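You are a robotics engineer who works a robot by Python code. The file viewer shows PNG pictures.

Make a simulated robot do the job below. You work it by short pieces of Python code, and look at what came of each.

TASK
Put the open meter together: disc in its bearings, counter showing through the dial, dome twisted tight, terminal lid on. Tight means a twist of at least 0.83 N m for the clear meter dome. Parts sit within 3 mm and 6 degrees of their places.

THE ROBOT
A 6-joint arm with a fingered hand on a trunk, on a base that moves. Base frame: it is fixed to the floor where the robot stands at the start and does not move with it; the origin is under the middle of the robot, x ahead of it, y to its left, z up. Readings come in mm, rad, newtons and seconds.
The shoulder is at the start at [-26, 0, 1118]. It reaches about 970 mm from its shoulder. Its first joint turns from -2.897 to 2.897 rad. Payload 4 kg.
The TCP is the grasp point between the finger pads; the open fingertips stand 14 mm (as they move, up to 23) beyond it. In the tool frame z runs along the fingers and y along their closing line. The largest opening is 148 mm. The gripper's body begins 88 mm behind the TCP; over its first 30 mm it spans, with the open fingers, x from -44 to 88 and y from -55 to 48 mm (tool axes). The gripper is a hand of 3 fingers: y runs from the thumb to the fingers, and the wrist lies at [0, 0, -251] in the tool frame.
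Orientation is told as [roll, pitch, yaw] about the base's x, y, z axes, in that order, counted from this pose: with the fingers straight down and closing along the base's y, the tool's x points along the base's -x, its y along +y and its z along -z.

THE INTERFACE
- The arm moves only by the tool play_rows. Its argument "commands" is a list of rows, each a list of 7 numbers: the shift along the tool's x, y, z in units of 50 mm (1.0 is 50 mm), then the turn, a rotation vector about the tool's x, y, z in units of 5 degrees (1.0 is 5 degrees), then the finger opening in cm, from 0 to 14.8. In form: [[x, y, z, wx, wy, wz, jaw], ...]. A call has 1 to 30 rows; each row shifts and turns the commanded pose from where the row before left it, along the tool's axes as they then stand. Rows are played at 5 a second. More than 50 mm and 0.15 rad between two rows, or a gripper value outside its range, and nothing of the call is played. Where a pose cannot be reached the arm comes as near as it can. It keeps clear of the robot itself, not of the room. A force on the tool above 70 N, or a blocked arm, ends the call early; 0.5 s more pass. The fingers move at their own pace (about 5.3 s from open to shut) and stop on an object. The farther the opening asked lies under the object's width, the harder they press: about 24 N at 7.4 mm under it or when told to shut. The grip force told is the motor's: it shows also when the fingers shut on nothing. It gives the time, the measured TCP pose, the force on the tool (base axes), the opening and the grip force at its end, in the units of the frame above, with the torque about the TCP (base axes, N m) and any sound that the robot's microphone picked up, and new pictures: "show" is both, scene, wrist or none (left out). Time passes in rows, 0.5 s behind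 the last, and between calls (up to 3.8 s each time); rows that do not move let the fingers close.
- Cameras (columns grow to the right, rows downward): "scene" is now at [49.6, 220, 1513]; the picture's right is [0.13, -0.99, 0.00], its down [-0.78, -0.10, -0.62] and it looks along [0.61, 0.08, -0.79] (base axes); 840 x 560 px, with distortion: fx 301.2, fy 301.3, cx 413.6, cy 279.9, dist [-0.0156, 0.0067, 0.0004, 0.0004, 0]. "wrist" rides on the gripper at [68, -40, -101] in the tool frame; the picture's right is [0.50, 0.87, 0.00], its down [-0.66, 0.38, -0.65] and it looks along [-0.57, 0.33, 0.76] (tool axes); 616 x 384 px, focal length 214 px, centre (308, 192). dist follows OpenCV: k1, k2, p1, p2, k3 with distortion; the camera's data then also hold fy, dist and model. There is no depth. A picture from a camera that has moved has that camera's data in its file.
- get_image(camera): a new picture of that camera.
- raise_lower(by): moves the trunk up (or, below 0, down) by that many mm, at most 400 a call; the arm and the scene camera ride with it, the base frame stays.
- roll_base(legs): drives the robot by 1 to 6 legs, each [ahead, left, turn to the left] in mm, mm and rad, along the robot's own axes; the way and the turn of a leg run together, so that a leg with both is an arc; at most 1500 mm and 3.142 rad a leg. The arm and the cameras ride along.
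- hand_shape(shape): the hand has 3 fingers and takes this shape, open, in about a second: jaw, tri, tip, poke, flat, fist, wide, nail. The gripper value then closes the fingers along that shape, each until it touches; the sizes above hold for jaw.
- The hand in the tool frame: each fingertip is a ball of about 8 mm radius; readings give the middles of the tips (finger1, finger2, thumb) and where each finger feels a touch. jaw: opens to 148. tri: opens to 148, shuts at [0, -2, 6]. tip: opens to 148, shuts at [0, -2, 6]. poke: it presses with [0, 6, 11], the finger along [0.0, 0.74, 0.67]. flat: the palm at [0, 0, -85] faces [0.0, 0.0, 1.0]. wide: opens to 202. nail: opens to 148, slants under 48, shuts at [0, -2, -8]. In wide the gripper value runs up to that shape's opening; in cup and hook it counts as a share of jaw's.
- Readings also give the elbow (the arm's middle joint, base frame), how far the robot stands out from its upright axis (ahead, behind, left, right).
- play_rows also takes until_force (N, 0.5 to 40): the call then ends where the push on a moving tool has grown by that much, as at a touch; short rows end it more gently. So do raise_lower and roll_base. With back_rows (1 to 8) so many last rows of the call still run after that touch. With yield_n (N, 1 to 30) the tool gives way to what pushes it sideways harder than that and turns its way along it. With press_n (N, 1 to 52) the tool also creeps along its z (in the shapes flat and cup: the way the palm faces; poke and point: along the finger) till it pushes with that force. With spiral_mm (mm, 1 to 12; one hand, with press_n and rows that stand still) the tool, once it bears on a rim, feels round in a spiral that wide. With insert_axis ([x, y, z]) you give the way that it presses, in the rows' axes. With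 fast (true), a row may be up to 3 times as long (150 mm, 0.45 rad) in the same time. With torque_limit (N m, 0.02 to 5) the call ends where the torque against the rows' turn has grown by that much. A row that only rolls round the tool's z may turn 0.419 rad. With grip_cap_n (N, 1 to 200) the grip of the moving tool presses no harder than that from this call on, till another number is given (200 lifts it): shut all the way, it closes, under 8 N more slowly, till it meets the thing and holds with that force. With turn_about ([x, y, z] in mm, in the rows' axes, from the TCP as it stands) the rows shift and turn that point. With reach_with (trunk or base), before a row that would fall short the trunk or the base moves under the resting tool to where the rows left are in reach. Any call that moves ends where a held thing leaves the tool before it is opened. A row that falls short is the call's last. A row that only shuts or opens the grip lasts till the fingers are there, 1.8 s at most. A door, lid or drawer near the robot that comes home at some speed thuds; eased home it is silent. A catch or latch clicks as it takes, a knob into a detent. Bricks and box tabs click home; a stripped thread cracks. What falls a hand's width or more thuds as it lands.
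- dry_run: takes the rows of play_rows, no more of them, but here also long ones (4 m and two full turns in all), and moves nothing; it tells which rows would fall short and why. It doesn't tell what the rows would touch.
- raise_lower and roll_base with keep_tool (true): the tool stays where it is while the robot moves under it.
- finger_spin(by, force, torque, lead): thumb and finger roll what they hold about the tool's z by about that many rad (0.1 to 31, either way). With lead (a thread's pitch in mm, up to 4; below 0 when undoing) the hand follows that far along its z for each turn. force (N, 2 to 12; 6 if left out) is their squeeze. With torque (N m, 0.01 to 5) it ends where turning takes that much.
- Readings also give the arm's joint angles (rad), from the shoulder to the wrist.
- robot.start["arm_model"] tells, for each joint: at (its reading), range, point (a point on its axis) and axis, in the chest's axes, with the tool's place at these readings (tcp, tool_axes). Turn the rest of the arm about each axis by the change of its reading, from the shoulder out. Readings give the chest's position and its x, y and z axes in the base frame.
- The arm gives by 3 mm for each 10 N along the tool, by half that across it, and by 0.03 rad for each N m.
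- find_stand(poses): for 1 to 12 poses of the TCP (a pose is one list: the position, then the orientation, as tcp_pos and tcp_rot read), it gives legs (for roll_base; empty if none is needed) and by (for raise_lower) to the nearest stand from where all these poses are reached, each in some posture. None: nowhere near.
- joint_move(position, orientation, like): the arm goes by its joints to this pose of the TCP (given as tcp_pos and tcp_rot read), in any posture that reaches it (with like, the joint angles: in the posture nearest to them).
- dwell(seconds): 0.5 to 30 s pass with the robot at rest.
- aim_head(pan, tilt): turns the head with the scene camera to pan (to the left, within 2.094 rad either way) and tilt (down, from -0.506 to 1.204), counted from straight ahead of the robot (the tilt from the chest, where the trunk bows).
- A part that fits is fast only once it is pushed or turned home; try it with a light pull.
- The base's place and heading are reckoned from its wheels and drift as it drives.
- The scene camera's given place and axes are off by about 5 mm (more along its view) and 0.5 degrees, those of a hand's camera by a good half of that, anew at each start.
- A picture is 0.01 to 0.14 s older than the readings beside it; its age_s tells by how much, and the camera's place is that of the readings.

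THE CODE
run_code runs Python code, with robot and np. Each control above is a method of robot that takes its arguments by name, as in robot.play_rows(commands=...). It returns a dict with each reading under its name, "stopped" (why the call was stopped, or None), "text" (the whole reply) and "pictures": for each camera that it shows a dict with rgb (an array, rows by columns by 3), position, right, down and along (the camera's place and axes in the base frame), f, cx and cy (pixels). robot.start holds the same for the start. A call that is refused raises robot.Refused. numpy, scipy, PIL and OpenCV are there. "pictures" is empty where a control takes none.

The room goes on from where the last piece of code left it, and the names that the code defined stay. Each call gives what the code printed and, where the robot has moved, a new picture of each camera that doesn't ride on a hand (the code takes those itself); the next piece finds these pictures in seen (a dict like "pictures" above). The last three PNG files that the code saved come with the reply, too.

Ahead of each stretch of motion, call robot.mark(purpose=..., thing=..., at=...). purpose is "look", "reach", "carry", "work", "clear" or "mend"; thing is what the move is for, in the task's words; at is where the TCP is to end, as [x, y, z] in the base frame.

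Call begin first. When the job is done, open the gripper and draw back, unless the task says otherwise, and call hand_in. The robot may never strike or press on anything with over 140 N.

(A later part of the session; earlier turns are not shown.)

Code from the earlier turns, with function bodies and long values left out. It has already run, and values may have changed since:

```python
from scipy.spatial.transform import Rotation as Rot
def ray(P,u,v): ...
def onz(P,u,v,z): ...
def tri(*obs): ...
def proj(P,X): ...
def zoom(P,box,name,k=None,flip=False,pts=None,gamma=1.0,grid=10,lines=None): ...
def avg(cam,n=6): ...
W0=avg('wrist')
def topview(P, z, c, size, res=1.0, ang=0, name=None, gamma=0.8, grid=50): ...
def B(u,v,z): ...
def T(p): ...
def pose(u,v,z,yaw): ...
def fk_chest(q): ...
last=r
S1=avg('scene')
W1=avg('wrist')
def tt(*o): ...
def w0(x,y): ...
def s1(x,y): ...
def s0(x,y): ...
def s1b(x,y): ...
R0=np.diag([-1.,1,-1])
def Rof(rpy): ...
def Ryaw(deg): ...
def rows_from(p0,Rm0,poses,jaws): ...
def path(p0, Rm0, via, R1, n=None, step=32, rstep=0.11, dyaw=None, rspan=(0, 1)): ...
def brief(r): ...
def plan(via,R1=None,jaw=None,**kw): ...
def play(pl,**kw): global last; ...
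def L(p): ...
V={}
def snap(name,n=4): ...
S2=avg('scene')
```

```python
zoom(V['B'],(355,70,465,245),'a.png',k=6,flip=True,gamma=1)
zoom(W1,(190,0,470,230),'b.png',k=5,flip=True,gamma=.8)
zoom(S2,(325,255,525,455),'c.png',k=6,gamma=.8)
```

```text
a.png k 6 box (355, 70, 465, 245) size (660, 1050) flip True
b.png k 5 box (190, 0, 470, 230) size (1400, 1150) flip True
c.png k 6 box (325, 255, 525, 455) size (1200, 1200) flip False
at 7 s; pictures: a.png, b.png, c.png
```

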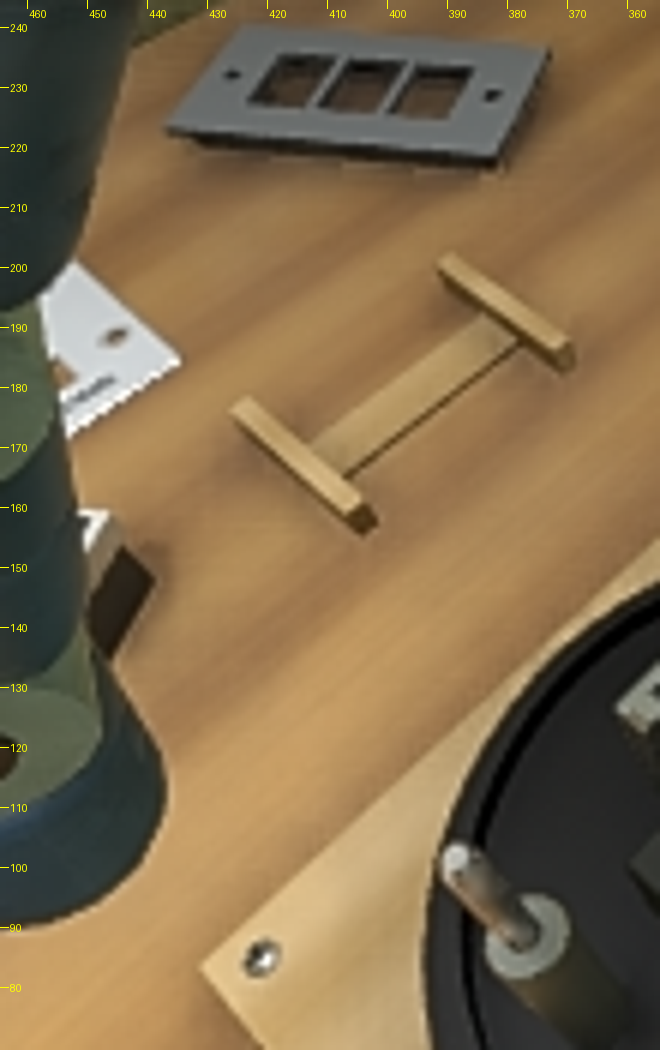

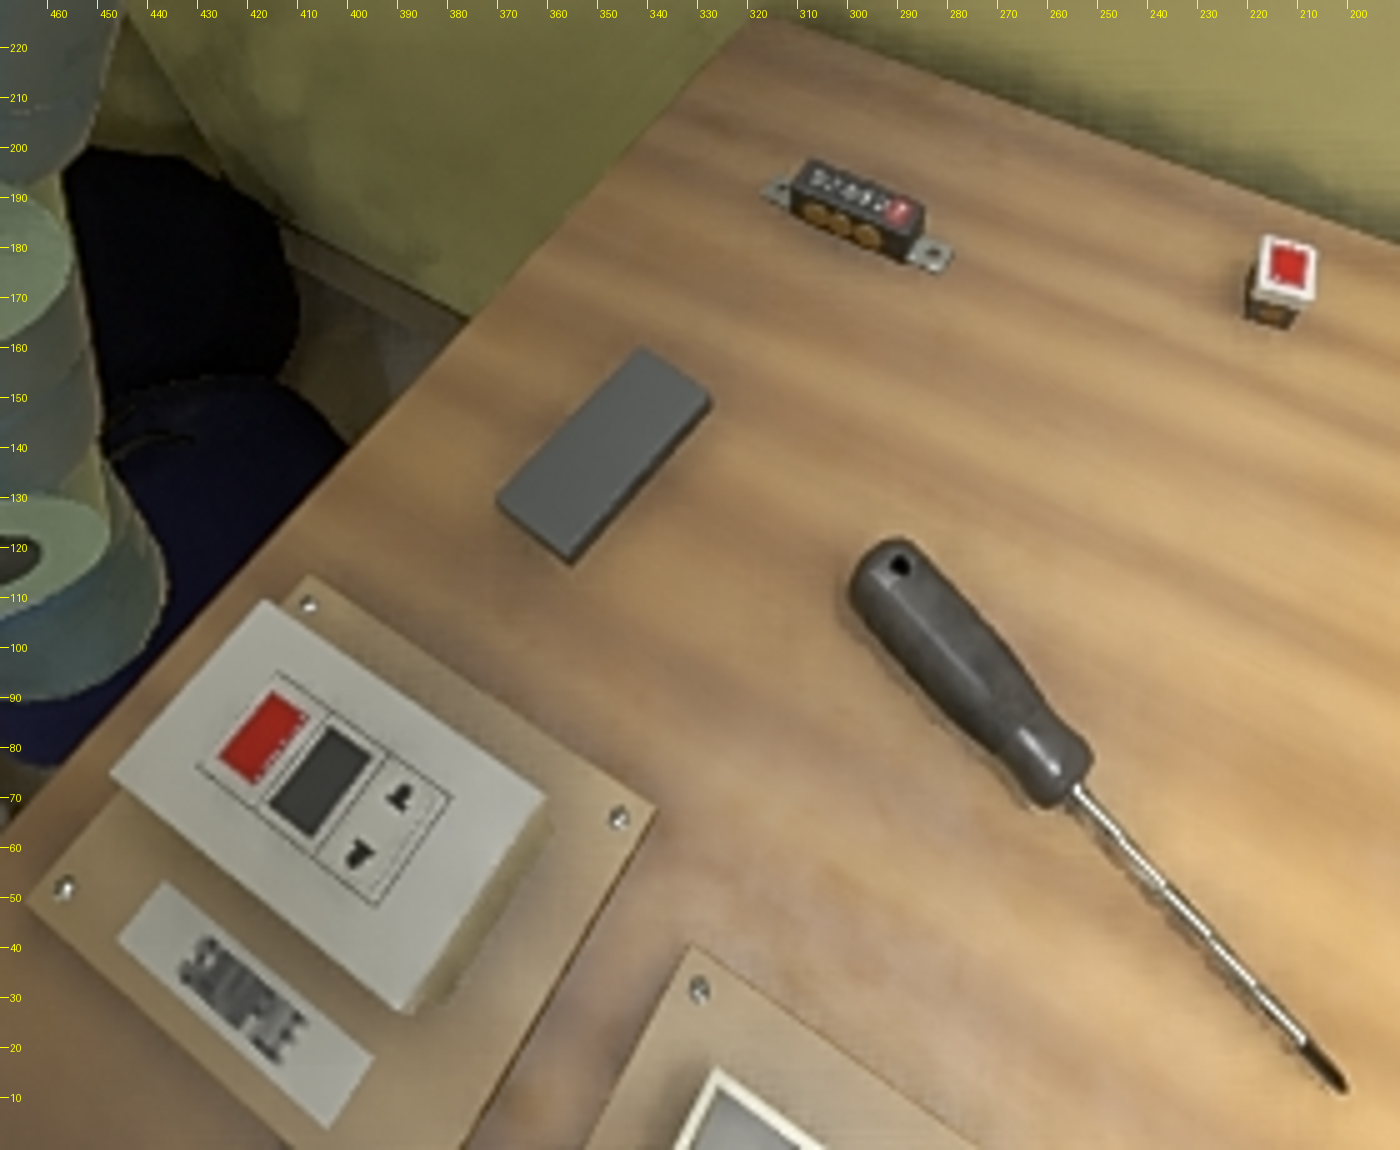

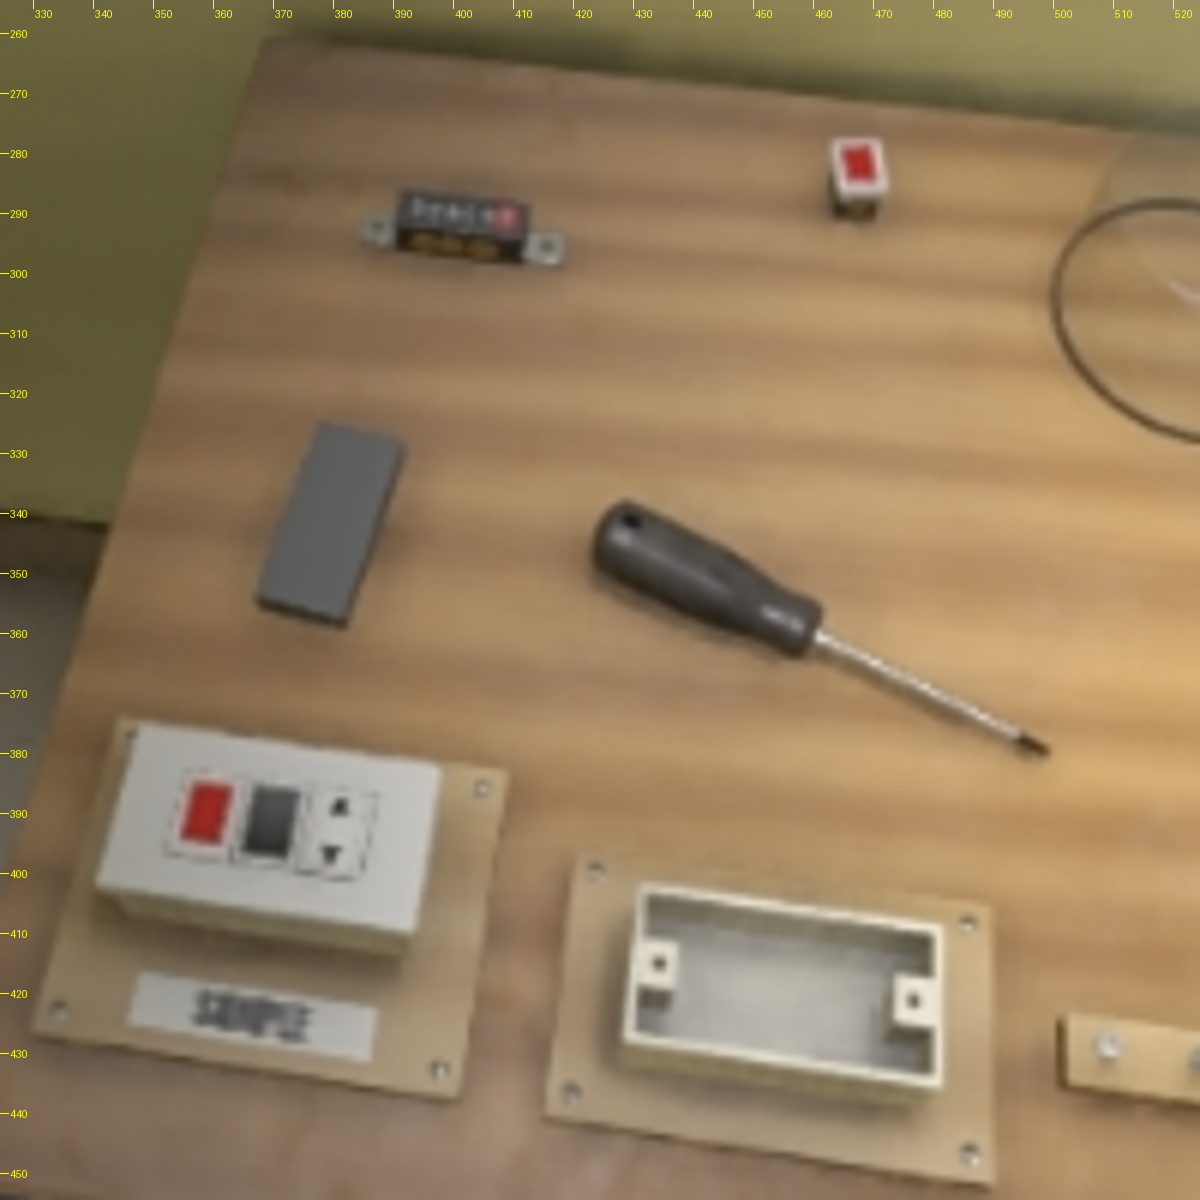

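```python
from scipy.optimize import least_squares
from collections import defaultdict
V['W1']=W1;V['S']=S2
print(S1['position'],S2['position'])
OB=defaultdict(dict)
def px(box,k,flip,x,y): return (box[2]-x/k-.5,box[3]-y/k-.5) if flip else (box[0]+x/k-.5,box[1]+y/k-.5)
def add(view,box,k,flip,**pts):
    for n,(x,y) in pts.items(): OB[n][view]=px(box,k,flip,x,y)
add('A',(200,70,340,185),8,True,sBL=(71,356),sBR=(716,74),pinL=(433,284),pinR=(941,58),shL=(419,410),shR=(876,191),cBL=(489,398),cBR=(731,284),cFR=(827,408),cFL=(577,541),mBL=(600,593),mBR=(860,455),mFL=(643,641),nL=(793,560),nR=(855,525),fL=(556,245),fR=(628,216))
add('B',(280,55,410,180),8,True,sBR=(614,85),pinL=(169,622),pinR=(741,56),shL=(265,729),shR=(750,211),cBL=(398,636),cBR=(645,361),cFR=(785,472),cFL=(540,768),mBL=(590,816),mBR=(832,511),mFL=(644,868),nL=(763,716),nR=(827,632),fL=(421,432),fR=(499,356))
add('A',(140,0,280,100),8,True,t1=(357,432),t2=(475,355),t3=(587,282),t4=(695,211),t5=(427,551),t6=(548,467),t7=(661,388),t8=(770,312),sFR=(989,302))
add('B',(195,0,335,110),8,True,t1=(416,768),t2=(513,594),t3=(602,434),t4=(682,288),t6=(620,689),t7=(705,520),t8=(783,368),sFR=(978,200))
add('A',(260,175,390,255),10,True,dBL=(88,356),dBR=(517,228),dFR=(634,398),dFL=(163,553),dhL=(172,466),dhR=(553,346),gH=(1097,174),gC=(670,98),gD=(1189,132),gE=(1077,260))
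add('B',(355,70,465,245),6,True,dBR=(74,260),dFR=(183,361),dhR=(114,336),gH=(492,95),gC=(165,128),gD=(551,46),gE=(498,157),sBL=(262,958),gH2=(232,75))
add('S',(585,365,795,505),6,False,sBL=(92,97),sBR=(490,149),sFR=(710,734),t1=(393,567),t2=(456,576),t3=(521,585),t4=(585,595),t5=(406,615),t6=(472,625),t7=(538,635),t8=(602,645),pinR=(667,234),cFR=(510,340),cFL=(370,319))
add('S',(490,270,680,375),7,False,dBL=(566,238),dBR=(817,268),dFR=(857,405),dFL=(594,376),dhL=(606,327),dhR=(822,353),gH=(1188,407),gH2=(1002,229),gC=(934,234),gD=(1257,406),gE=(1162,456))
add('S',(325,255,525,455),6,False,khL=(377,230),khR=(547,246),red=(859,163),scrH=(632,520),scrT=(1048,752),qBR=(483,789),qFL=(59,1009),wBL=(596,869),so1=(340,806),so2=(331,854),lBL=(320,421),lBR=(406,439),lFR=(346,616),lFL=(256,597),qr=(206,813))
add('W1',(190,0,470,230),5,True,khL=(783,190),khR=(933,254),red=(1289,265),scrH=(900,565),scrT=(1345,1090),qBR=(618,818),qFL=(65,889),wBL=(700,989),so1=(401,797),so2=(360,855),lBL=(642,346),lBR=(712,395),lFR=(568,558),lFL=(495,497),qr=(263,738))
add('A',(0,0,616,384),2,True,red=(108,399),scrT=(211,698),wh1=(451,484),wh2=(520,508),wh3=(428,686),wh4=(343,647))
add('B',(0,0,616,384),2,True,wh1=(204,673),wh2=(323,660))
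add('W1',(0,0,616,384),2,True,dBL=(1127,575),dFL=(1137,645),dhL=(1147,624))
CAL=np.zeros(12)
def cal(P,c=None):
    c=CAL if c is None else c
    c=c[6:12] if P.get('dist') is not None else c[:6]
    Rm=np.stack([P['right'],P['down'],P['along']],1);U,_,Vt=np.linalg.svd(Rm);Rm=U@Vt
    Q=dict(P);Q['position']=P['position']+Rm@c[:3];R2=Rm@Rot.from_rotvec(np.radians(c[3:6])).as_matrix()
    Q['right'],Q['down'],Q['along']=R2.T
    if P.get('dist') is None: Q['cx']=307.5;Q['cy']=191.5
    return Q
def ba(show=True):
    global CAL,PT
    names=[n for n in OB if len(OB[n])>1]
    X0=np.array([tri(*[(cal(V[v]),*uv) for v,uv in OB[n].items()])[0] for n in names])
    byv=defaultdict(list)
    for i,n in enumerate(names):
        for v,uv in OB[n].items(): byv[v].append((i,*uv))
    byv={v:np.array(a) for v,a in byv.items()}
    def res(x):
        c=x[:12];X=x[12:].reshape(-1,3);o=[c/np.array([2,2,3,.3,.3,.3,4,4,6,.5,.5,.5])]
        for v,a in byv.items(): o.append(((proj(cal(V[v],c),X[a[:,0].astype(int)])-a[:,1:])/.3).ravel())
        return np.concatenate(o)
    s=least_squares(res,np.r_[CAL,X0.ravel()],loss='soft_l1',f_scale=1.5)
    CAL=s.x[:12];X=s.x[12:].reshape(-1,3);PT={n:T(x) for n,x in zip(names,X)}
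    C=np.sqrt(np.diag(np.linalg.inv(s.jac.T@s.jac)))
    print('cal',CAL,'\nsd ',C[:12],'rms px',np.sqrt(np.mean(s.fun[12:]**2))*.3)
    for i,n in enumerate(names):
        if show is True or (show and n.startswith(show)): print(n,PT[n],C[12+3*i:15+3*i],{v:round(float(np.linalg.norm(proj(cal(V[v]),X[i])[0]-uv)),1) for v,uv in OB[n].items()})
ba()
```

```text
[ 214.9  475.9 1513. ] [ 214.8  475.4 1513.1]
cal [ 1.66  1.75  3.93  0.14  0.07 -0.28 -2.63 -6.21  8.83 -0.44 -0.69 -1.35] 
sd  [0.76 1.99 2.42 0.12 0.11 0.09 1.97 2.47 3.11 0.14 0.15 0.11] rms px 0.19144221677809864
sBL [170.36  81.57 785.85] [0.94 1.   3.33] {'A': 0.4, 'B': 0.1, 'S': 0.3}
sBR [323.58  86.63 786.01] [2.   1.08 3.88] {'A': 0.1, 'B': 0.0, 'S': 0.2}
pinL [206.58  16.94 890.44] [1.07 0.87 3.44] {'A': 0.3, 'B': 0.2}
pinR [292.04  19.64 889.92] [1.57 0.95 3.61] {'A': 0.4, 'B': 0.2, 'S': 0.1}
shL [206.69  15.95 855.88] [1.11 0.87 3.67] {'A': 0.4, 'B': 0.3}
shR [290.34  18.23 856.99] [1.86 0.94 4.08] {'A': 0.1, 'B': 0.1}
cBL [224.87  21.99 831.79] [1.27 0.85 3.85] {'A': 0.1, 'B': 0.1}
cBR [272.89  23.92 831.43] [1.77 0.87 4.24] {'A': 0.2, 'B': 0.2}
cFR [273.6  -2.  831.6] [1.16 0.81 3.57] {'A': 0.2, 'B': 0.1, 'S': 0.7}
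cFL [225.78  -3.86 832.08] [0.9  0.76 3.4 ] {'A': 0.3, 'B': 0.3, 'S': 0.4}
mBL [226.63 -10.54 825.5 ] [1.02 0.74 3.81] {'A': 0.0, 'B': 0.0}
mBR [273.42 -10.51 832.07] [1.38 0.84 4.06] {'A': 0.1, 'B': 0.0}
mFL [226.18 -21.08 832.89] [0.94 0.71 3.72] {'A': 0.0, 'B': 0.0}
nL [244.04 -24.88 853.77] [1.01 0.71 3.68] {'A': 0.0, 'B': 0.0}
nR [256.45 -23.79 850.74] [1.11 0.75 3.78] {'A': 0.1, 'B': 0.1}
fL [242.53  34.04 846.62] [1.67 0.87 4.14] {'A': 1.0, 'B': 0.4}
fR [256.5   34.34 846.18] [1.82 0.88 4.23] {'A': 0.8, 'B': 0.4}
t1 [221.89 -80.14 815.53] [0.61 0.57 3.35] {'A': 0.3, 'B': 0.1, 'S': 0.2}
t2 [241.69 -79.55 816.01] [0.66 0.6  3.4 ] {'A': 0.2, 'B': 0.1, 'S': 0.2}
t3 [261.69 -78.94 816.36] [0.73 0.65 3.44] {'A': 0.0, 'B': 0.1, 'S': 0.1}
t4 [281.99 -78.3  816.06] [0.81 0.73 3.51] {'A': 0.1, 'B': 0.0, 'S': 0.1}
t5 [222.9  -94.12 813.79] [0.64 0.88 3.66] {'A': 0.1, 'S': 0.2}
t6 [242.22 -93.55 816.06] [0.62 0.58 3.37] {'A': 0.2, 'B': 0.1, 'S': 0.2}
t7 [262.22 -92.88 816.21] [0.68 0.63 3.41] {'A': 0.1, 'B': 0.0, 'S': 0.1}
t8 [282.33 -92.29 815.94] [0.75 0.72 3.46] {'A': 0.1, 'B': 0.1, 'S': 0.0}
sFR [ 329.31 -106.76  787.01] [0.87 1.   3.6 ] {'A': 0.3, 'B': 0.1, 'S': 0.3}
dBL [137.67 309.54 775.39] [1.27 1.5  3.23] {'A': 0.1, 'S': 0.4, 'W1': 0.1}
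dBR [238.11 312.93 774.28] [2.14 1.62 3.52] {'A': 0.3, 'B': 0.4, 'S': 0.3}
dFR [239.38 247.03 776.26] [1.84 1.41 3.48] {'A': 0.9, 'B': 0.3, 'S': 0.2}
dFL [139.11 245.73 772.69] [1.11 1.37 3.2 ] {'A': 0.4, 'S': 0.3, 'W1': 0.3}
dhL [146.6  267.85 775.36] [1.13 1.41 3.19] {'A': 0.0, 'S': 0.2, 'W1': 0.1}
dhR [230.74 269.79 776.65] [1.8  1.47 3.45] {'A': 0.3, 'B': 0.2, 'S': 0.1}
gH [361.23 262.01 786.99] [2.65 1.44 3.71] {'A': 0.2, 'B': 0.1, 'S': 0.2}
gC [283.43 330.84 786.13] [2.26 1.61 3.51] {'A': 0.1, 'B': 0.1, 'S': 0.1}
gD [390.42 269.   785.33] [3.24 1.5  3.94] {'A': 0.1, 'B': 0.5, 'S': 0.4}
gE [344.73 238.33 785.18] [2.52 1.38 3.73] {'A': 0.4, 'B': 0.1, 'S': 0.2}
gH2 [311.17 337.4  787.23] [2.43 1.61 3.56] {'B': 0.1, 'S': 0.1}
khL [-398.    256.47  775.76] [2.77 4.67 7.06] {'S': 0.3, 'W1': 0.2}
khR [-312.63  256.15  781.5 ] [4.19 4.82 8.85] {'S': 0.1, 'W1': 0.1}
red [-167.    318.46  800.71] [1.44 1.58 3.29] {'S': 0.1, 'W1': 0.4, 'A': 0.5}
scrH [-251.05  101.17  816.3 ] [2.19 2.45 7.85] {'S': 0.1, 'W1': 0.1}
scrT [-69.54  45.2  776.11] [0.73 0.85 3.14] {'S': 0.7, 'W1': 0.1, 'A': 0.1}
qBR [-294.4   -10.64  788.12] [0.88 1.28 4.94] {'S': 0.2, 'W1': 0.2}
qFL [-434.23 -117.1   785.07] [1.6  1.17 3.9 ] {'S': 0.0, 'W1': 0.0}
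wBL [-245.46  -33.82  788.59] [0.76 0.88 4.62] {'S': 0.2, 'W1': 0.1}
so1 [-340.28  -42.55  839.37] [1.1  1.18 4.09] {'S': 0.1, 'W1': 0.0}
so2 [-340.07  -59.18  837.8 ] [1.14 1.09 4.01] {'S': 0.1, 'W1': 0.1}
lBL [-397.4   139.52  788.17] [1.41 3.13 5.7 ] {'S': 0.1, 'W1': 0.1}
lBR [-356.1   134.18  791.98] [1.53 3.05 6.19] {'S': 0.3, 'W1': 0.2}
lFR [-363.05   48.19  792.44] [1.06 2.1  5.17] {'S': 0.3, 'W1': 0.2}
lFL [-403.95   52.43  789.68] [1.17 2.28 4.98] {'S': 0.4, 'W1': 0.3}
qr [-388.73  -52.56  836.2 ] [1.31 1.3  3.95] {'S': 0.1, 'W1': 0.0}
wh1 [ 88.32 118.81 792.41] [1.27 1.94 3.84] {'A': 0.8, 'B': 0.3}
wh2 [130.77  78.59 789.46] [1.16 1.49 3.84] {'A': 0.1, 'B': 0.1}
at 7 s; pictures: none, as the robot has not moved
```

```python
add('B',(180,125,270,205),12,True,hub=(720,365),stFL=(748,873),stBL=(138,507),spN=(866,446),spF=(428,220))
add('S',(585,365,795,505),6,False,hub=(1031,594),stFL=(884,708),stBL=(768,443),spN=(1063,655),spF=(976,478))
ba(('hub','st','sp'))
Bc=cal(V['B']);top=px((180,125,270,205),12,True,899,68);bot=px((180,125,270,205),12,True,560,655)
h=B(*PT['hub'])
for q in (top,bot):
    o,d=ray(Bc,*q);print('radius',np.linalg.norm(np.cross(h-o,d)))
o,d=ray(cal(V['S']),*px((585,365,795,505),6,False,1212,608));print(np.linalg.norm(np.cross(h-o,d)))
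zoom(V['A'],(85,85,185,170),'a.png',k=10,flip=True,gamma=.8)
```

```text
cal [ 1.79  1.73  3.87  0.12  0.07 -0.29 -2.1  -5.75  7.98 -0.38 -0.75 -1.36] 
sd  [0.69 1.96 2.39 0.12 0.11 0.09 1.93 2.33 2.96 0.12 0.14 0.11] rms px 0.19260257586886062
hub [411.02 -56.67 834.64] [2.02 2.36 4.4 ] {'B': 0.3, 'S': 0.4}
stFL [394.24 -87.44 781.19] [1.38 1.71 4.16] {'B': 0.4, 'S': 0.5}
stBL [388.21  -8.03 785.51] [2.86 2.42 5.54] {'B': 0.1, 'S': 0.1}
spN [413.4  -72.87 832.43] [1.48 1.87 3.88] {'B': 0.0, 'S': 0.1}
spF [413.2  -22.3  830.86] [4.05 3.98 6.66] {'B': 0.1, 'S': 0.1}
radius 36.458944521576925
radius 35.294202639067926
37.32677728223592
a.png k 10 box (85, 85, 185, 170) size (1000, 850) flip True
at 7 s; pictures: a.png
```

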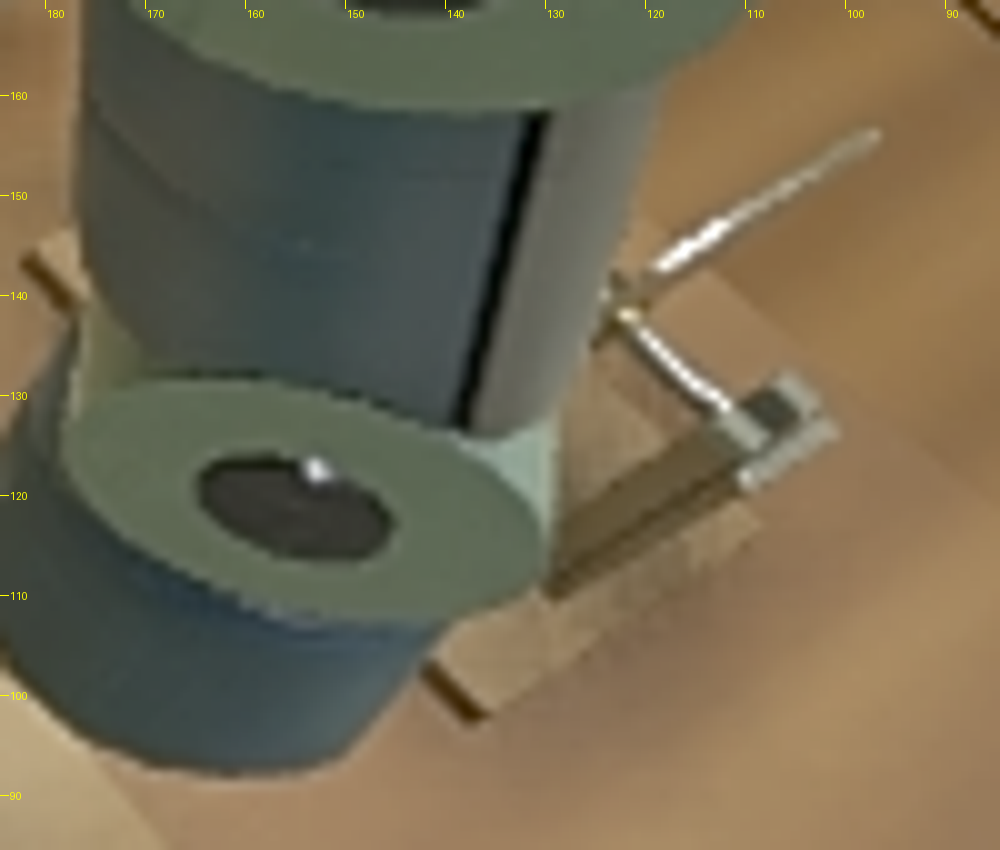

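```python
YT=-58.2
robot.mark(purpose='reach',thing='disc',at=L(B(412,-55,905)))
play(plan([B(400,-52,955),B(412,-55,905)],Ryaw(YT),jaw=70,n=10));snap('C',8)
zoom(V['C'],(0,0,616,384),'a.png',flip=True,grid=50,gamma=.8)
zoom(V['C'],(240,50,390,180),'b.png',k=8,flip=True,gamma=.8)
```

```text
t 9.6 T [410.37 -55.41 905.4 ] rot [  0.     0.23 -58.04] F [-0.2, -0.1, -0.1] M [-0.01, 0.03, 0.01] gap 70.3 ff 0.1 stop None
   fingertips: [[36.5, 20.9, 6.1], [-37.0, 21.2, 5.0], [-0.7, -43.6, 6.1]] | joint angles: [1.03, 0.562, 0.0, 1.812, 0.187, 0.709, -1.19] | joints allow a turn about the tool's z of: [4.189, -1.745] | trunk travel left (down, up): [-268.0, 49.0]
   cmd [412. -55. 905.]
a.png k 2 box (0, 0, 616, 384) size (1232, 768) flip True
b.png k 8 box (240, 50, 390, 180) size (1200, 1040) flip True
at 10 s; pictures: scene, a.png, b.png
```

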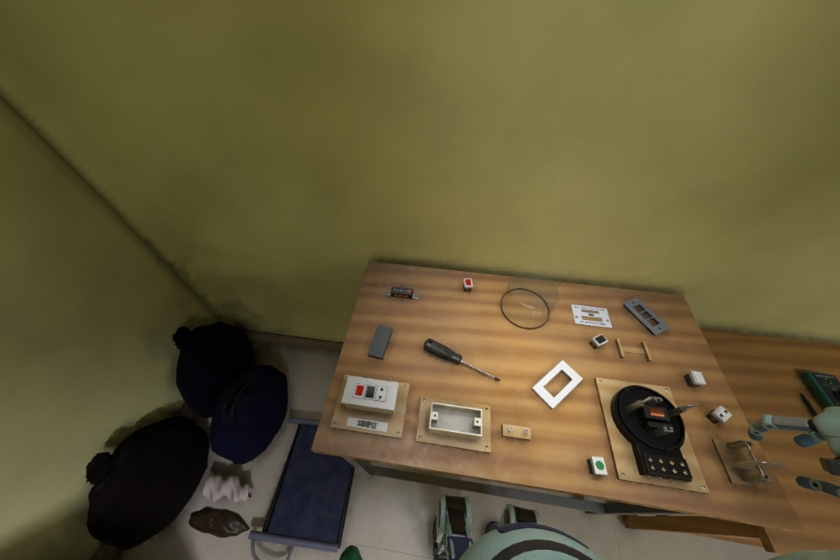

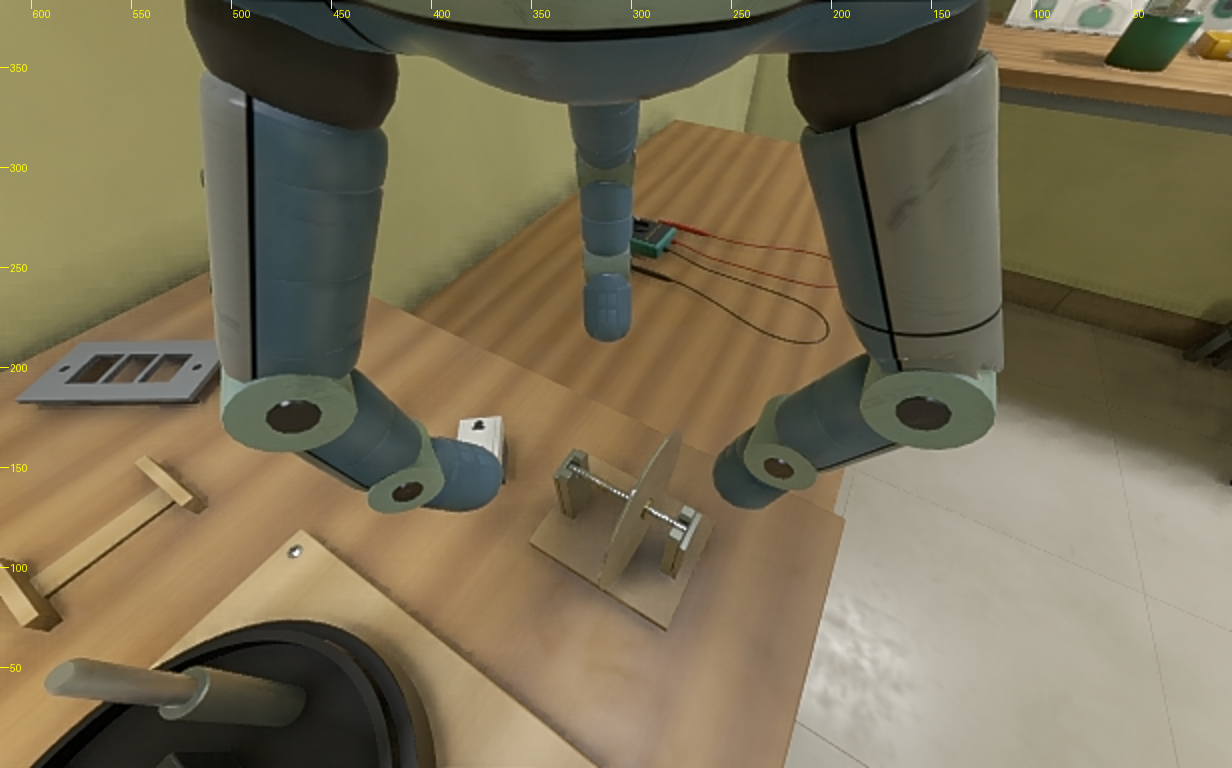

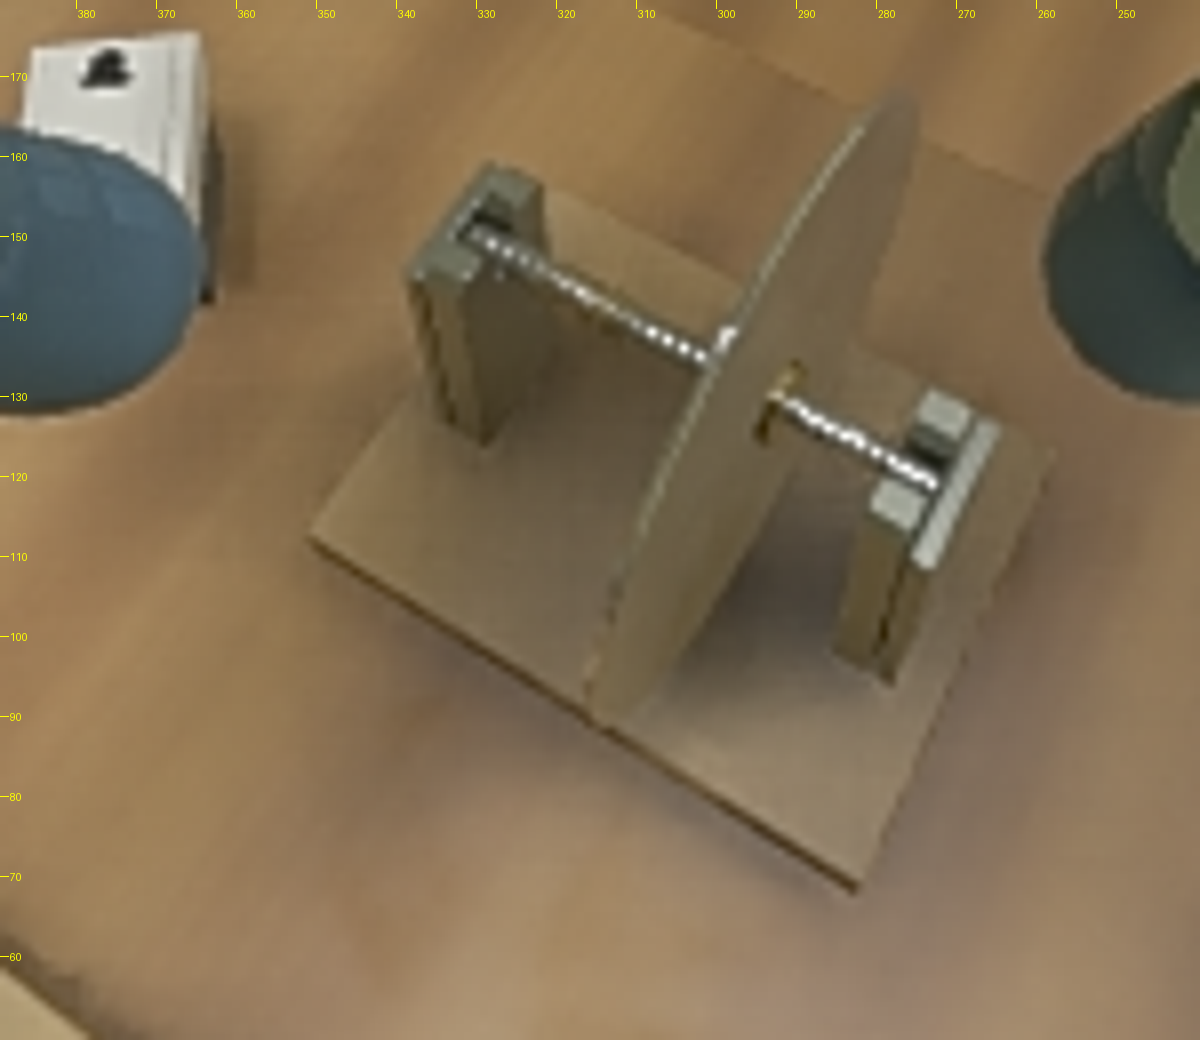

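```python
add('C',(240,50,390,180),8,True,stFL=(859,883),stBL=(306,533),snL=(899,504),snR=(942,412),sfL=(453,264),sfR=(520,189),seL=(923,566),seR=(991,424),stFR=(1058,452))
add('B',(180,125,270,205),12,True,snL=(879,458),snR=(912,388),sfL=(400,211),sfR=(443,153),seL=(899,512),seR=(958,410))
add('A',(85,85,185,170),10,True,snL=(742,428),snR=(796,388),seL=(746,484),seR=(836,424),stFL=(489,712),stBL=(30,250),hub=(630,305))
add('C',(0,0,616,384),2,True,sBR=(295,551),pinR=(61,677),shR=(185,695),gH=(168,362),gH2=(63.5,369),gC=(18,400),gE=(198,400))
for k in('spN','spF'): OB.pop(k)
ba(('hub','st','sn','sf','se','pin','sh','n','f','c','sB'))
def toolpt(P,x): return P['tcp']+np.atleast_2d(x)@Rof(P['rot']).T
def sphere_outline(Pc,c,r):
    d=c-Pc['position'];D=np.linalg.norm(d);d/=D;a=np.cross(d,[0,0,1]);a/=np.linalg.norm(a);b=np.cross(d,a)
    t=np.linspace(0,2*np.pi,60);rr=r*np.sqrt(1-(r/D)**2)
    return proj(Pc,c-d*r*r/D+rr*(np.cos(t)[:,None]*a+np.sin(t)[:,None]*b))
for v,f,box in(('C','a.png',(200,110,420,250)),('B','b.png',(120,80,500,270))):
    P=V[v];zoom(P,box,f,flip=True,lines=[sphere_outline(cal(P),c,8) for c in toolpt(P,P['tips'])])
```

```text
cal [  1.01   7.7    3.07   0.5   -0.67   0.22  -3.3  -16.27  11.63  -0.78  -0.14  -0.85] 
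sd  [0.61 2.99 3.52 0.08 0.08 0.06 1.85 3.08 3.98 0.11 0.12 0.08] rms px 0.374795900678775
sBL [175.35  82.44 788.57] [0.94 0.67 4.74] {'A': 0.4, 'B': 0.2, 'S': 0.1}
sBR [330.58  86.5  786.  ] [0.85 0.61 4.66] {'A': 0.1, 'B': 0.3, 'S': 0.3, 'C': 0.1}
pinL [210.93  18.37 892.95] [1.06 0.59 4.78] {'A': 0.3, 'B': 0.2}
pinR [296.89  19.69 892.7 ] [0.72 0.52 4.61] {'A': 0.4, 'B': 0.1, 'S': 0.1, 'C': 0.1}
shL [210.95  16.96 858.53] [1.09 0.6  4.93] {'A': 0.4, 'B': 0.3}
shR [296.52  18.98 856.81] [0.71 0.53 4.62] {'A': 0.3, 'B': 0.3, 'C': 0.1}
cBL [229.25  22.46 834.57] [1.23 0.56 5.05] {'A': 0.2, 'B': 0.1}
cBR [277.44  23.6  834.35] [1.67 0.63 5.29] {'A': 0.2, 'B': 0.2}
cFR [277.81  -2.39 834.55] [1.09 0.6  4.86] {'A': 0.3, 'B': 0.1, 'S': 0.8}
cFL [229.77  -3.53 835.06] [0.87 0.5  4.76] {'A': 0.3, 'B': 0.3, 'S': 0.6}
nL [247.87 -24.7  856.79] [0.97 0.49 4.92] {'A': 0.0, 'B': 0.0}
nR [260.33 -23.84 853.81] [1.06 0.56 5.  ] {'A': 0.1, 'B': 0.1}
fL [247.23  34.49 849.14] [1.62 0.58 5.27] {'A': 1.0, 'B': 0.4}
fR [261.26  34.55 848.71] [1.77 0.6  5.34] {'A': 0.9, 'B': 0.4}
hub [410.35 -60.24 843.3 ] [1.86 2.29 5.43] {'B': 0.5, 'S': 0.6, 'A': 0.6}
stFL [398.48 -90.38 784.15] [0.66 0.53 4.67] {'B': 0.9, 'S': 0.4, 'C': 0.3, 'A': 0.4}
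stBL [397.19  -9.81 782.35] [0.83 0.56 4.7 ] {'B': 0.6, 'S': 0.6, 'C': 0.3, 'A': 0.2}
snL [422.86 -77.95 828.83] [0.73 0.63 4.69] {'C': 0.2, 'B': 0.2, 'A': 0.4}
snR [434.46 -77.41 828.88] [0.77 0.72 4.71] {'C': 0.3, 'B': 0.3, 'A': 0.5}
sfL [421.51 -21.08 827.86] [0.9  0.57 4.77] {'C': 0.1, 'B': 0.2}
sfR [435.44 -20.69 824.67] [1.03 0.66 4.85] {'C': 0.3, 'B': 0.5}
seL [419.4  -82.79 826.1 ] [0.72 0.61 4.67] {'C': 0.3, 'B': 0.4, 'A': 0.0}
seR [437.06 -82.59 826.61] [0.75 0.69 4.7 ] {'C': 0.1, 'B': 0.3, 'A': 0.3}
a.png k 6 box (200, 110, 420, 250) size (1320, 840) flip True
b.png k 3 box (120, 80, 500, 270) size (1140, 570) flip True
at 10 s; pictures: a.png, b.png
```

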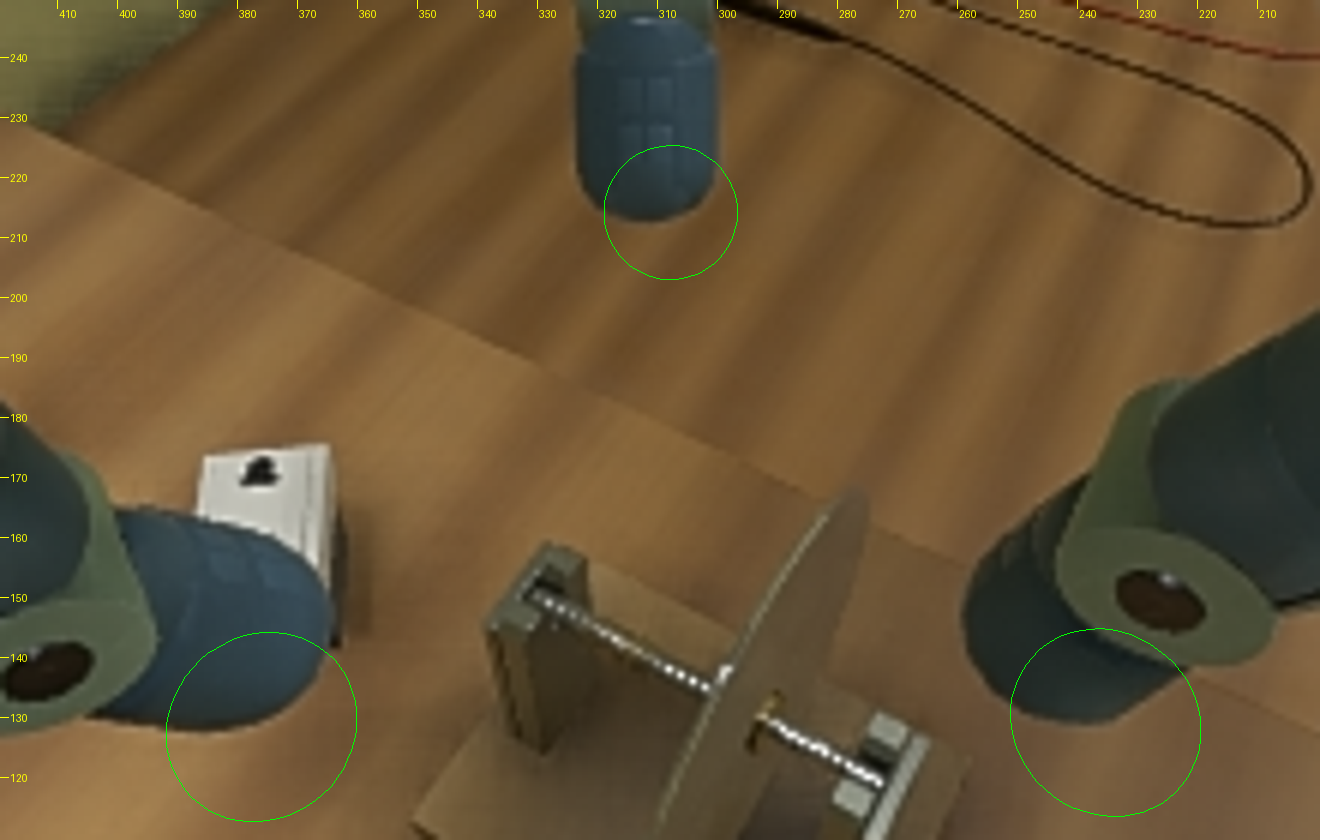

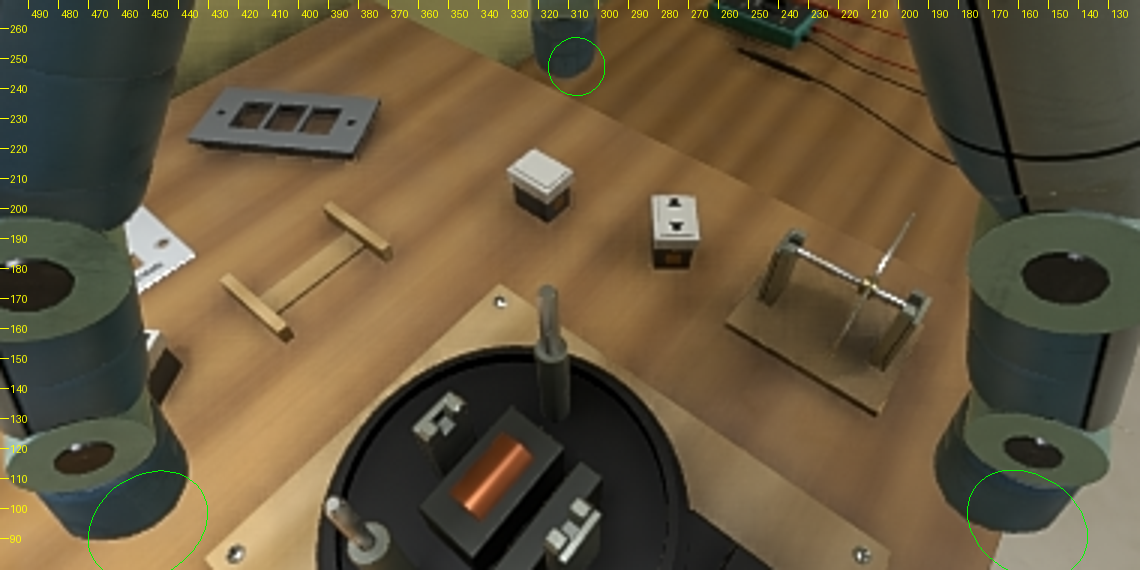

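```python
from scipy.ndimage import map_coordinates, gaussian_filter
def samp(P,uv):
    return np.stack([map_coordinates(P['rgb'][...,c],[uv[...,1],uv[...,0]],order=1,mode='nearest') for c in range(3)],-1)
def edge(P,p,n,rng=2.5):
    t=np.arange(-rng,rng+.01,.1);n=np.array(n)/np.linalg.norm(n);tg=np.array([-n[1],n[0]])
    a=np.mean([samp(P,np.array(p)+t[:,None]*n+s*tg) for s in(-.7,0,.7)],0)
    g=np.linalg.norm(np.gradient(gaussian_filter(a,(5,0),mode='nearest'),axis=0),axis=1);i=np.argmax(g)
    return np.array(p)+t[i]*n,g[i]
SIL=[]
def addsil(v,i,box,k,cen,pts):
    c=np.array(px(box,k,True,*cen))
    for q in pts:
        p=np.array(px(box,k,True,*q));e,g=edge(V[v],p,p-c);SIL.append((v,i,e))
bx=(200,110,420,250)
addsil('C',1,bx,6,(647,150),[(576,160),(585,188),(610,213),(647,222),(685,212),(709,187),(719,160)])
addsil('C',0,bx,6,(230,625),[(300,543),(325,575),(333,612),(325,655),(297,697),(260,722),(225,731)])
addsil('C',2,bx,6,(1065,620),[(980,560),(966,590),(963,620),(975,662),(1005,698),(1040,716),(1080,722)])
bx=(120,80,500,270)
addsil('B',1,bx,3,(565,46),[(534,52),(542,68),(565,77),(588,68),(596,52)])
addsil('B',0,bx,3,(125,480),[(188,470),(180,497),(160,521),(135,536),(110,540)])
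addsil('B',2,bx,3,(995,475),[(935,465),(942,490),(962,514),(987,528),(1012,533)])
def silres(c,rad):
    o=[]
    for v in sorted(set(s[0] for s in SIL)):
        P=V[v];Pc=cal(P,c);tp=toolpt(P,P['tips'])
        for v2,i,e in SIL:
            if v2==v:
                oo,d=ray(Pc,*e);o.append(np.linalg.norm(np.cross(tp[i]-oo,d))-rad)
    return np.array(o)
s=least_squares(lambda x:np.r_[silres(np.r_[x[:6],np.zeros(6)],x[6])/.4,x[3:6]/.3,x[:3]/4],np.r_[np.zeros(6),8.])
print(s.x,silres(np.r_[s.x[:6],np.zeros(6)],s.x[6]))
for v in 'ABC':
    P=V[v];Rm=Rof(P['rot']);print(v,Rm.T@(P['position']-P['tcp']),(Rm.T@P['along'])*100,(Rm.T@P['right'])*100)
c=np.r_[s.x[:6],np.zeros(6)]
for v,f,box in(('C','a.png',(200,110,420,250)),('B','b.png',(120,80,500,270))):
    P=V[v];zoom(P,box,f,flip=True,lines=[sphere_outline(cal(P,c),q,s.x[6]) for q in toolpt(P,P['tips'])],pts=[e for v2,i,e in SIL if v2==v])
for n in PT:
    e={v:round(float(np.linalg.norm(proj(cal(V[v]),B(*PT[n]))[0]-uv)),1) for v,uv in OB[n].items()}
    if max(e.values())>.8: print(n,e)
```

```text
[-2.19 -2.2   1.87 -0.35 -0.71  0.06  9.04] [ 0.12  0.69  0.55  0.42 -0.27 -0.94 -0.29  0.5   0.91  1.18  0.61  0.67  0.7   0.43  0.27 -0.8  -0.39 -0.43 -0.54 -0.04  0.19  0.02 -0.26  0.92
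  0.27 -0.34 -0.37 -0.47 -0.35  0.14 -0.16 -0.15 -0.46 -0.77 -0.85 -0.69]
A [ 67.3  -39.87 -99.64] [-56.58  32.83  75.64] [50.24 86.46  0.04]
B [  70.54  -38.53 -100.53] [-56.53  32.83  75.67] [50.1  86.54 -0.1 ]
C [ 66.98 -38.14 -99.63] [-56.44  32.64  75.82] [50.12 86.54  0.05]
a.png k 6 box (200, 110, 420, 250) size (1320, 840) flip True
b.png k 3 box (120, 80, 500, 270) size (1140, 570) flip True
fL {'A': 1.0, 'B': 0.4}
fR {'A': 0.9, 'B': 0.4}
dBL {'A': 0.2, 'S': 1.0, 'W1': 0.2}
dFR {'A': 1.0, 'B': 0.3, 'S': 0.2}
gH {'A': 1.3, 'B': 2.5, 'S': 1.6, 'C': 3.2}
gE {'A': 0.8, 'B': 0.8, 'S': 1.1, 'C': 1.2}
scrT {'S': 0.5, 'W1': 2.3, 'A': 0.4}
wh1 {'A': 0.9, 'B': 0.3}
stFL {'B': 0.9, 'S': 0.4, 'C': 0.3, 'A': 0.4}
at 10 s; pictures: a.png, b.png
```

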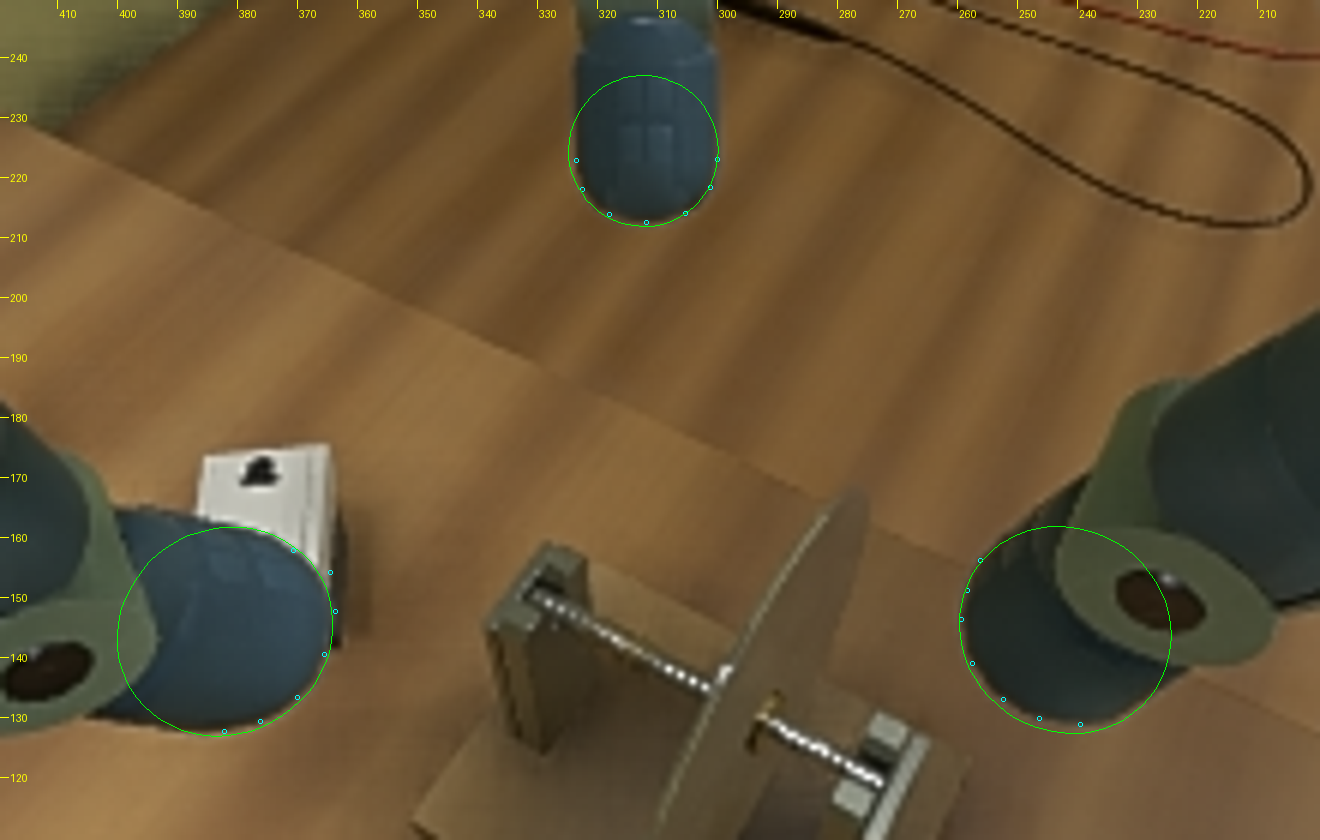

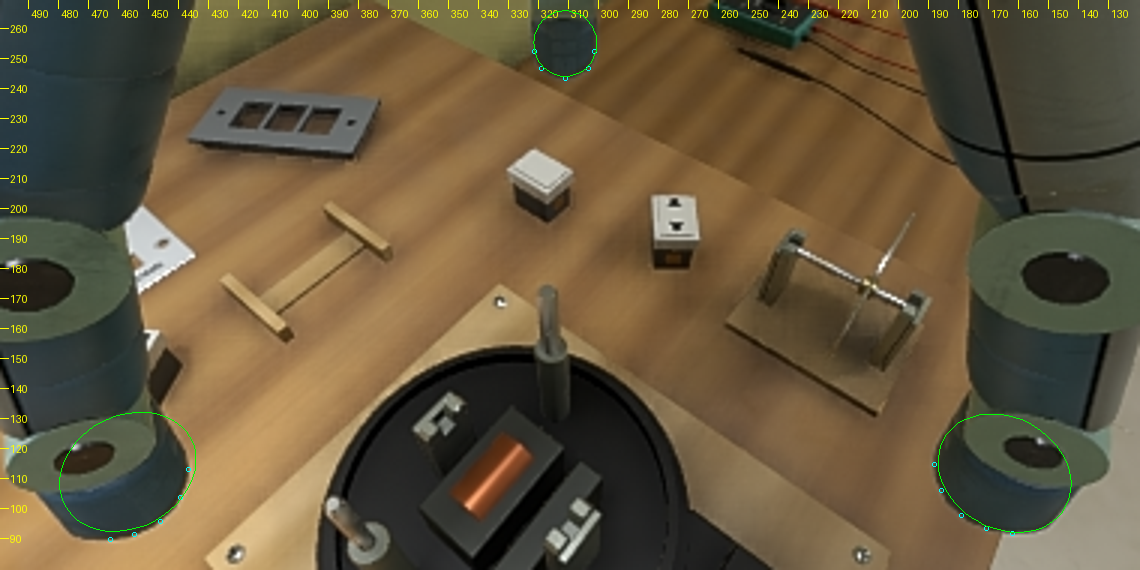

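```python
r=robot.get_image(camera='wrist');print(r['text'],r['taken']);P=r['pictures']['wrist'];print(P['position'],V['C']['position'])
CM=np.array([68.3,-39.5,-101.]);
al=np.array([-.5655,.3275,.7567]);ri=np.array([.5012,.8653,0]);dn=np.cross(al,ri);RC=np.stack([ri,dn,al],1);U,_,Vt=np.linalg.svd(RC);RC=U@Vt
def camtool(P):
    Rm=np.stack([P['right'],P['down'],P['along']],1);U,_,Vt=np.linalg.svd(Rm);Rt=U@Vt@RC.T
    return P['position']-Rt@CM,Rt
for n,P in (('W0',W0),('W1',W1),('A',V['A']),('B',V['B']),('C',V['C']),('now',P)):
    p,Rt=camtool(P);print(n,T(p),np.degrees(Rot.from_matrix(Rt@R0).as_euler('xyz')),(T(P['tcp']),np.degrees(P['rot'])) if 'tcp' in P else '')
print(T([452.4,619.7,1090.9]),T([326.4,222,1092.1]))
def fk(r):
    p,Rm,_=fk_chest(r['joint angles']);C=np.array(r['chest axes']).T
    return np.array(r['chest position'])+C@p,C@Rm
p,Rm=fk(last);print(T(p),np.degrees(Rot.from_matrix(Rm@R0).as_euler('xyz')));print(last['text'])
print(seen['scene']['position'],seen['scene']['along']*100,S1['along']*100,S2['along']*100)
```

```text
taken 
[ 639.6   53.2 1005.3] [ 639.6   53.2 1005.3]
W0 [  41.94 -280.84 1092.25] [-0.01 -0.05 -0.1 ] 
W1 [-240.67   24.74 1090.64] [ 0.    0.05 30.7 ] 
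A [171.38  -9.32 990.59] [  0.28  -0.16 -24.67] (array([170.38,  -9.69, 991.9 ]), array([  0.29,  -0.11, -24.75]))
B [263.72 -19.18 961.37] [  0.29   0.36 -49.97] (array([266.14, -19.83, 961.8 ]), array([  0.23,   0.34, -49.96]))
C [411.48 -54.17 903.86] [ -0.09   0.32 -58.04] (array([410.37, -55.41, 905.4 ]), array([  0.  ,   0.23, -58.04]))
now [411.48 -54.17 903.86] [ -0.09   0.32 -58.04] 
[-239.07   25.33 1090.9 ] [  42.35 -282.64 1092.1 ]
[410.42 -55.98 904.49] [ -0.07   0.29 -57.99]
time_s: 9.6
tcp_pos: [707.2, 16.9, 905.4]
tcp_rot: [0.0, 0.004, -1.013]
ft_force: [-0.2, -0.1, -0.1]
torque: [-0.01, 0.03, 0.01]
finger_gap: 70.3
finger_force: 0.1
shape: jaw
fingertips: [[36.5, 20.9, 6.1], [-37.0, 21.2, 5.0], [-0.7, -43.6, 6.1]]
joint angles: [1.03, 0.562, 0.0, 1.812, 0.187, 0.709, -1.19]
elbow: [500.8, 160.6, 1394.4]
joints allow a turn about the tool's z of: [4.189, -1.745]
trunk travel left (down, up): [-268.0, 49.0]
robot x, y, heading: [282.8, 266.0, 0.532]
stands out: [292.0, 283.0, 335.0, 497.0]
chest position: [235.7, 232.3, 1121.6]
chest axes: [[0.8506, 0.507, -0.1394], [-0.512, 0.859, 0.0], [0.1197, 0.0714, 0.9902]]
head pan, tilt: [0.129, 0.906]
[ 214.7  475.7 1513. ] [ 48.5   38.19 -78.67] [ 48.49  38.15 -78.7 ] [ 48.49  38.2  -78.67]
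at 10 s; pictures: none, as the robot has not moved
```

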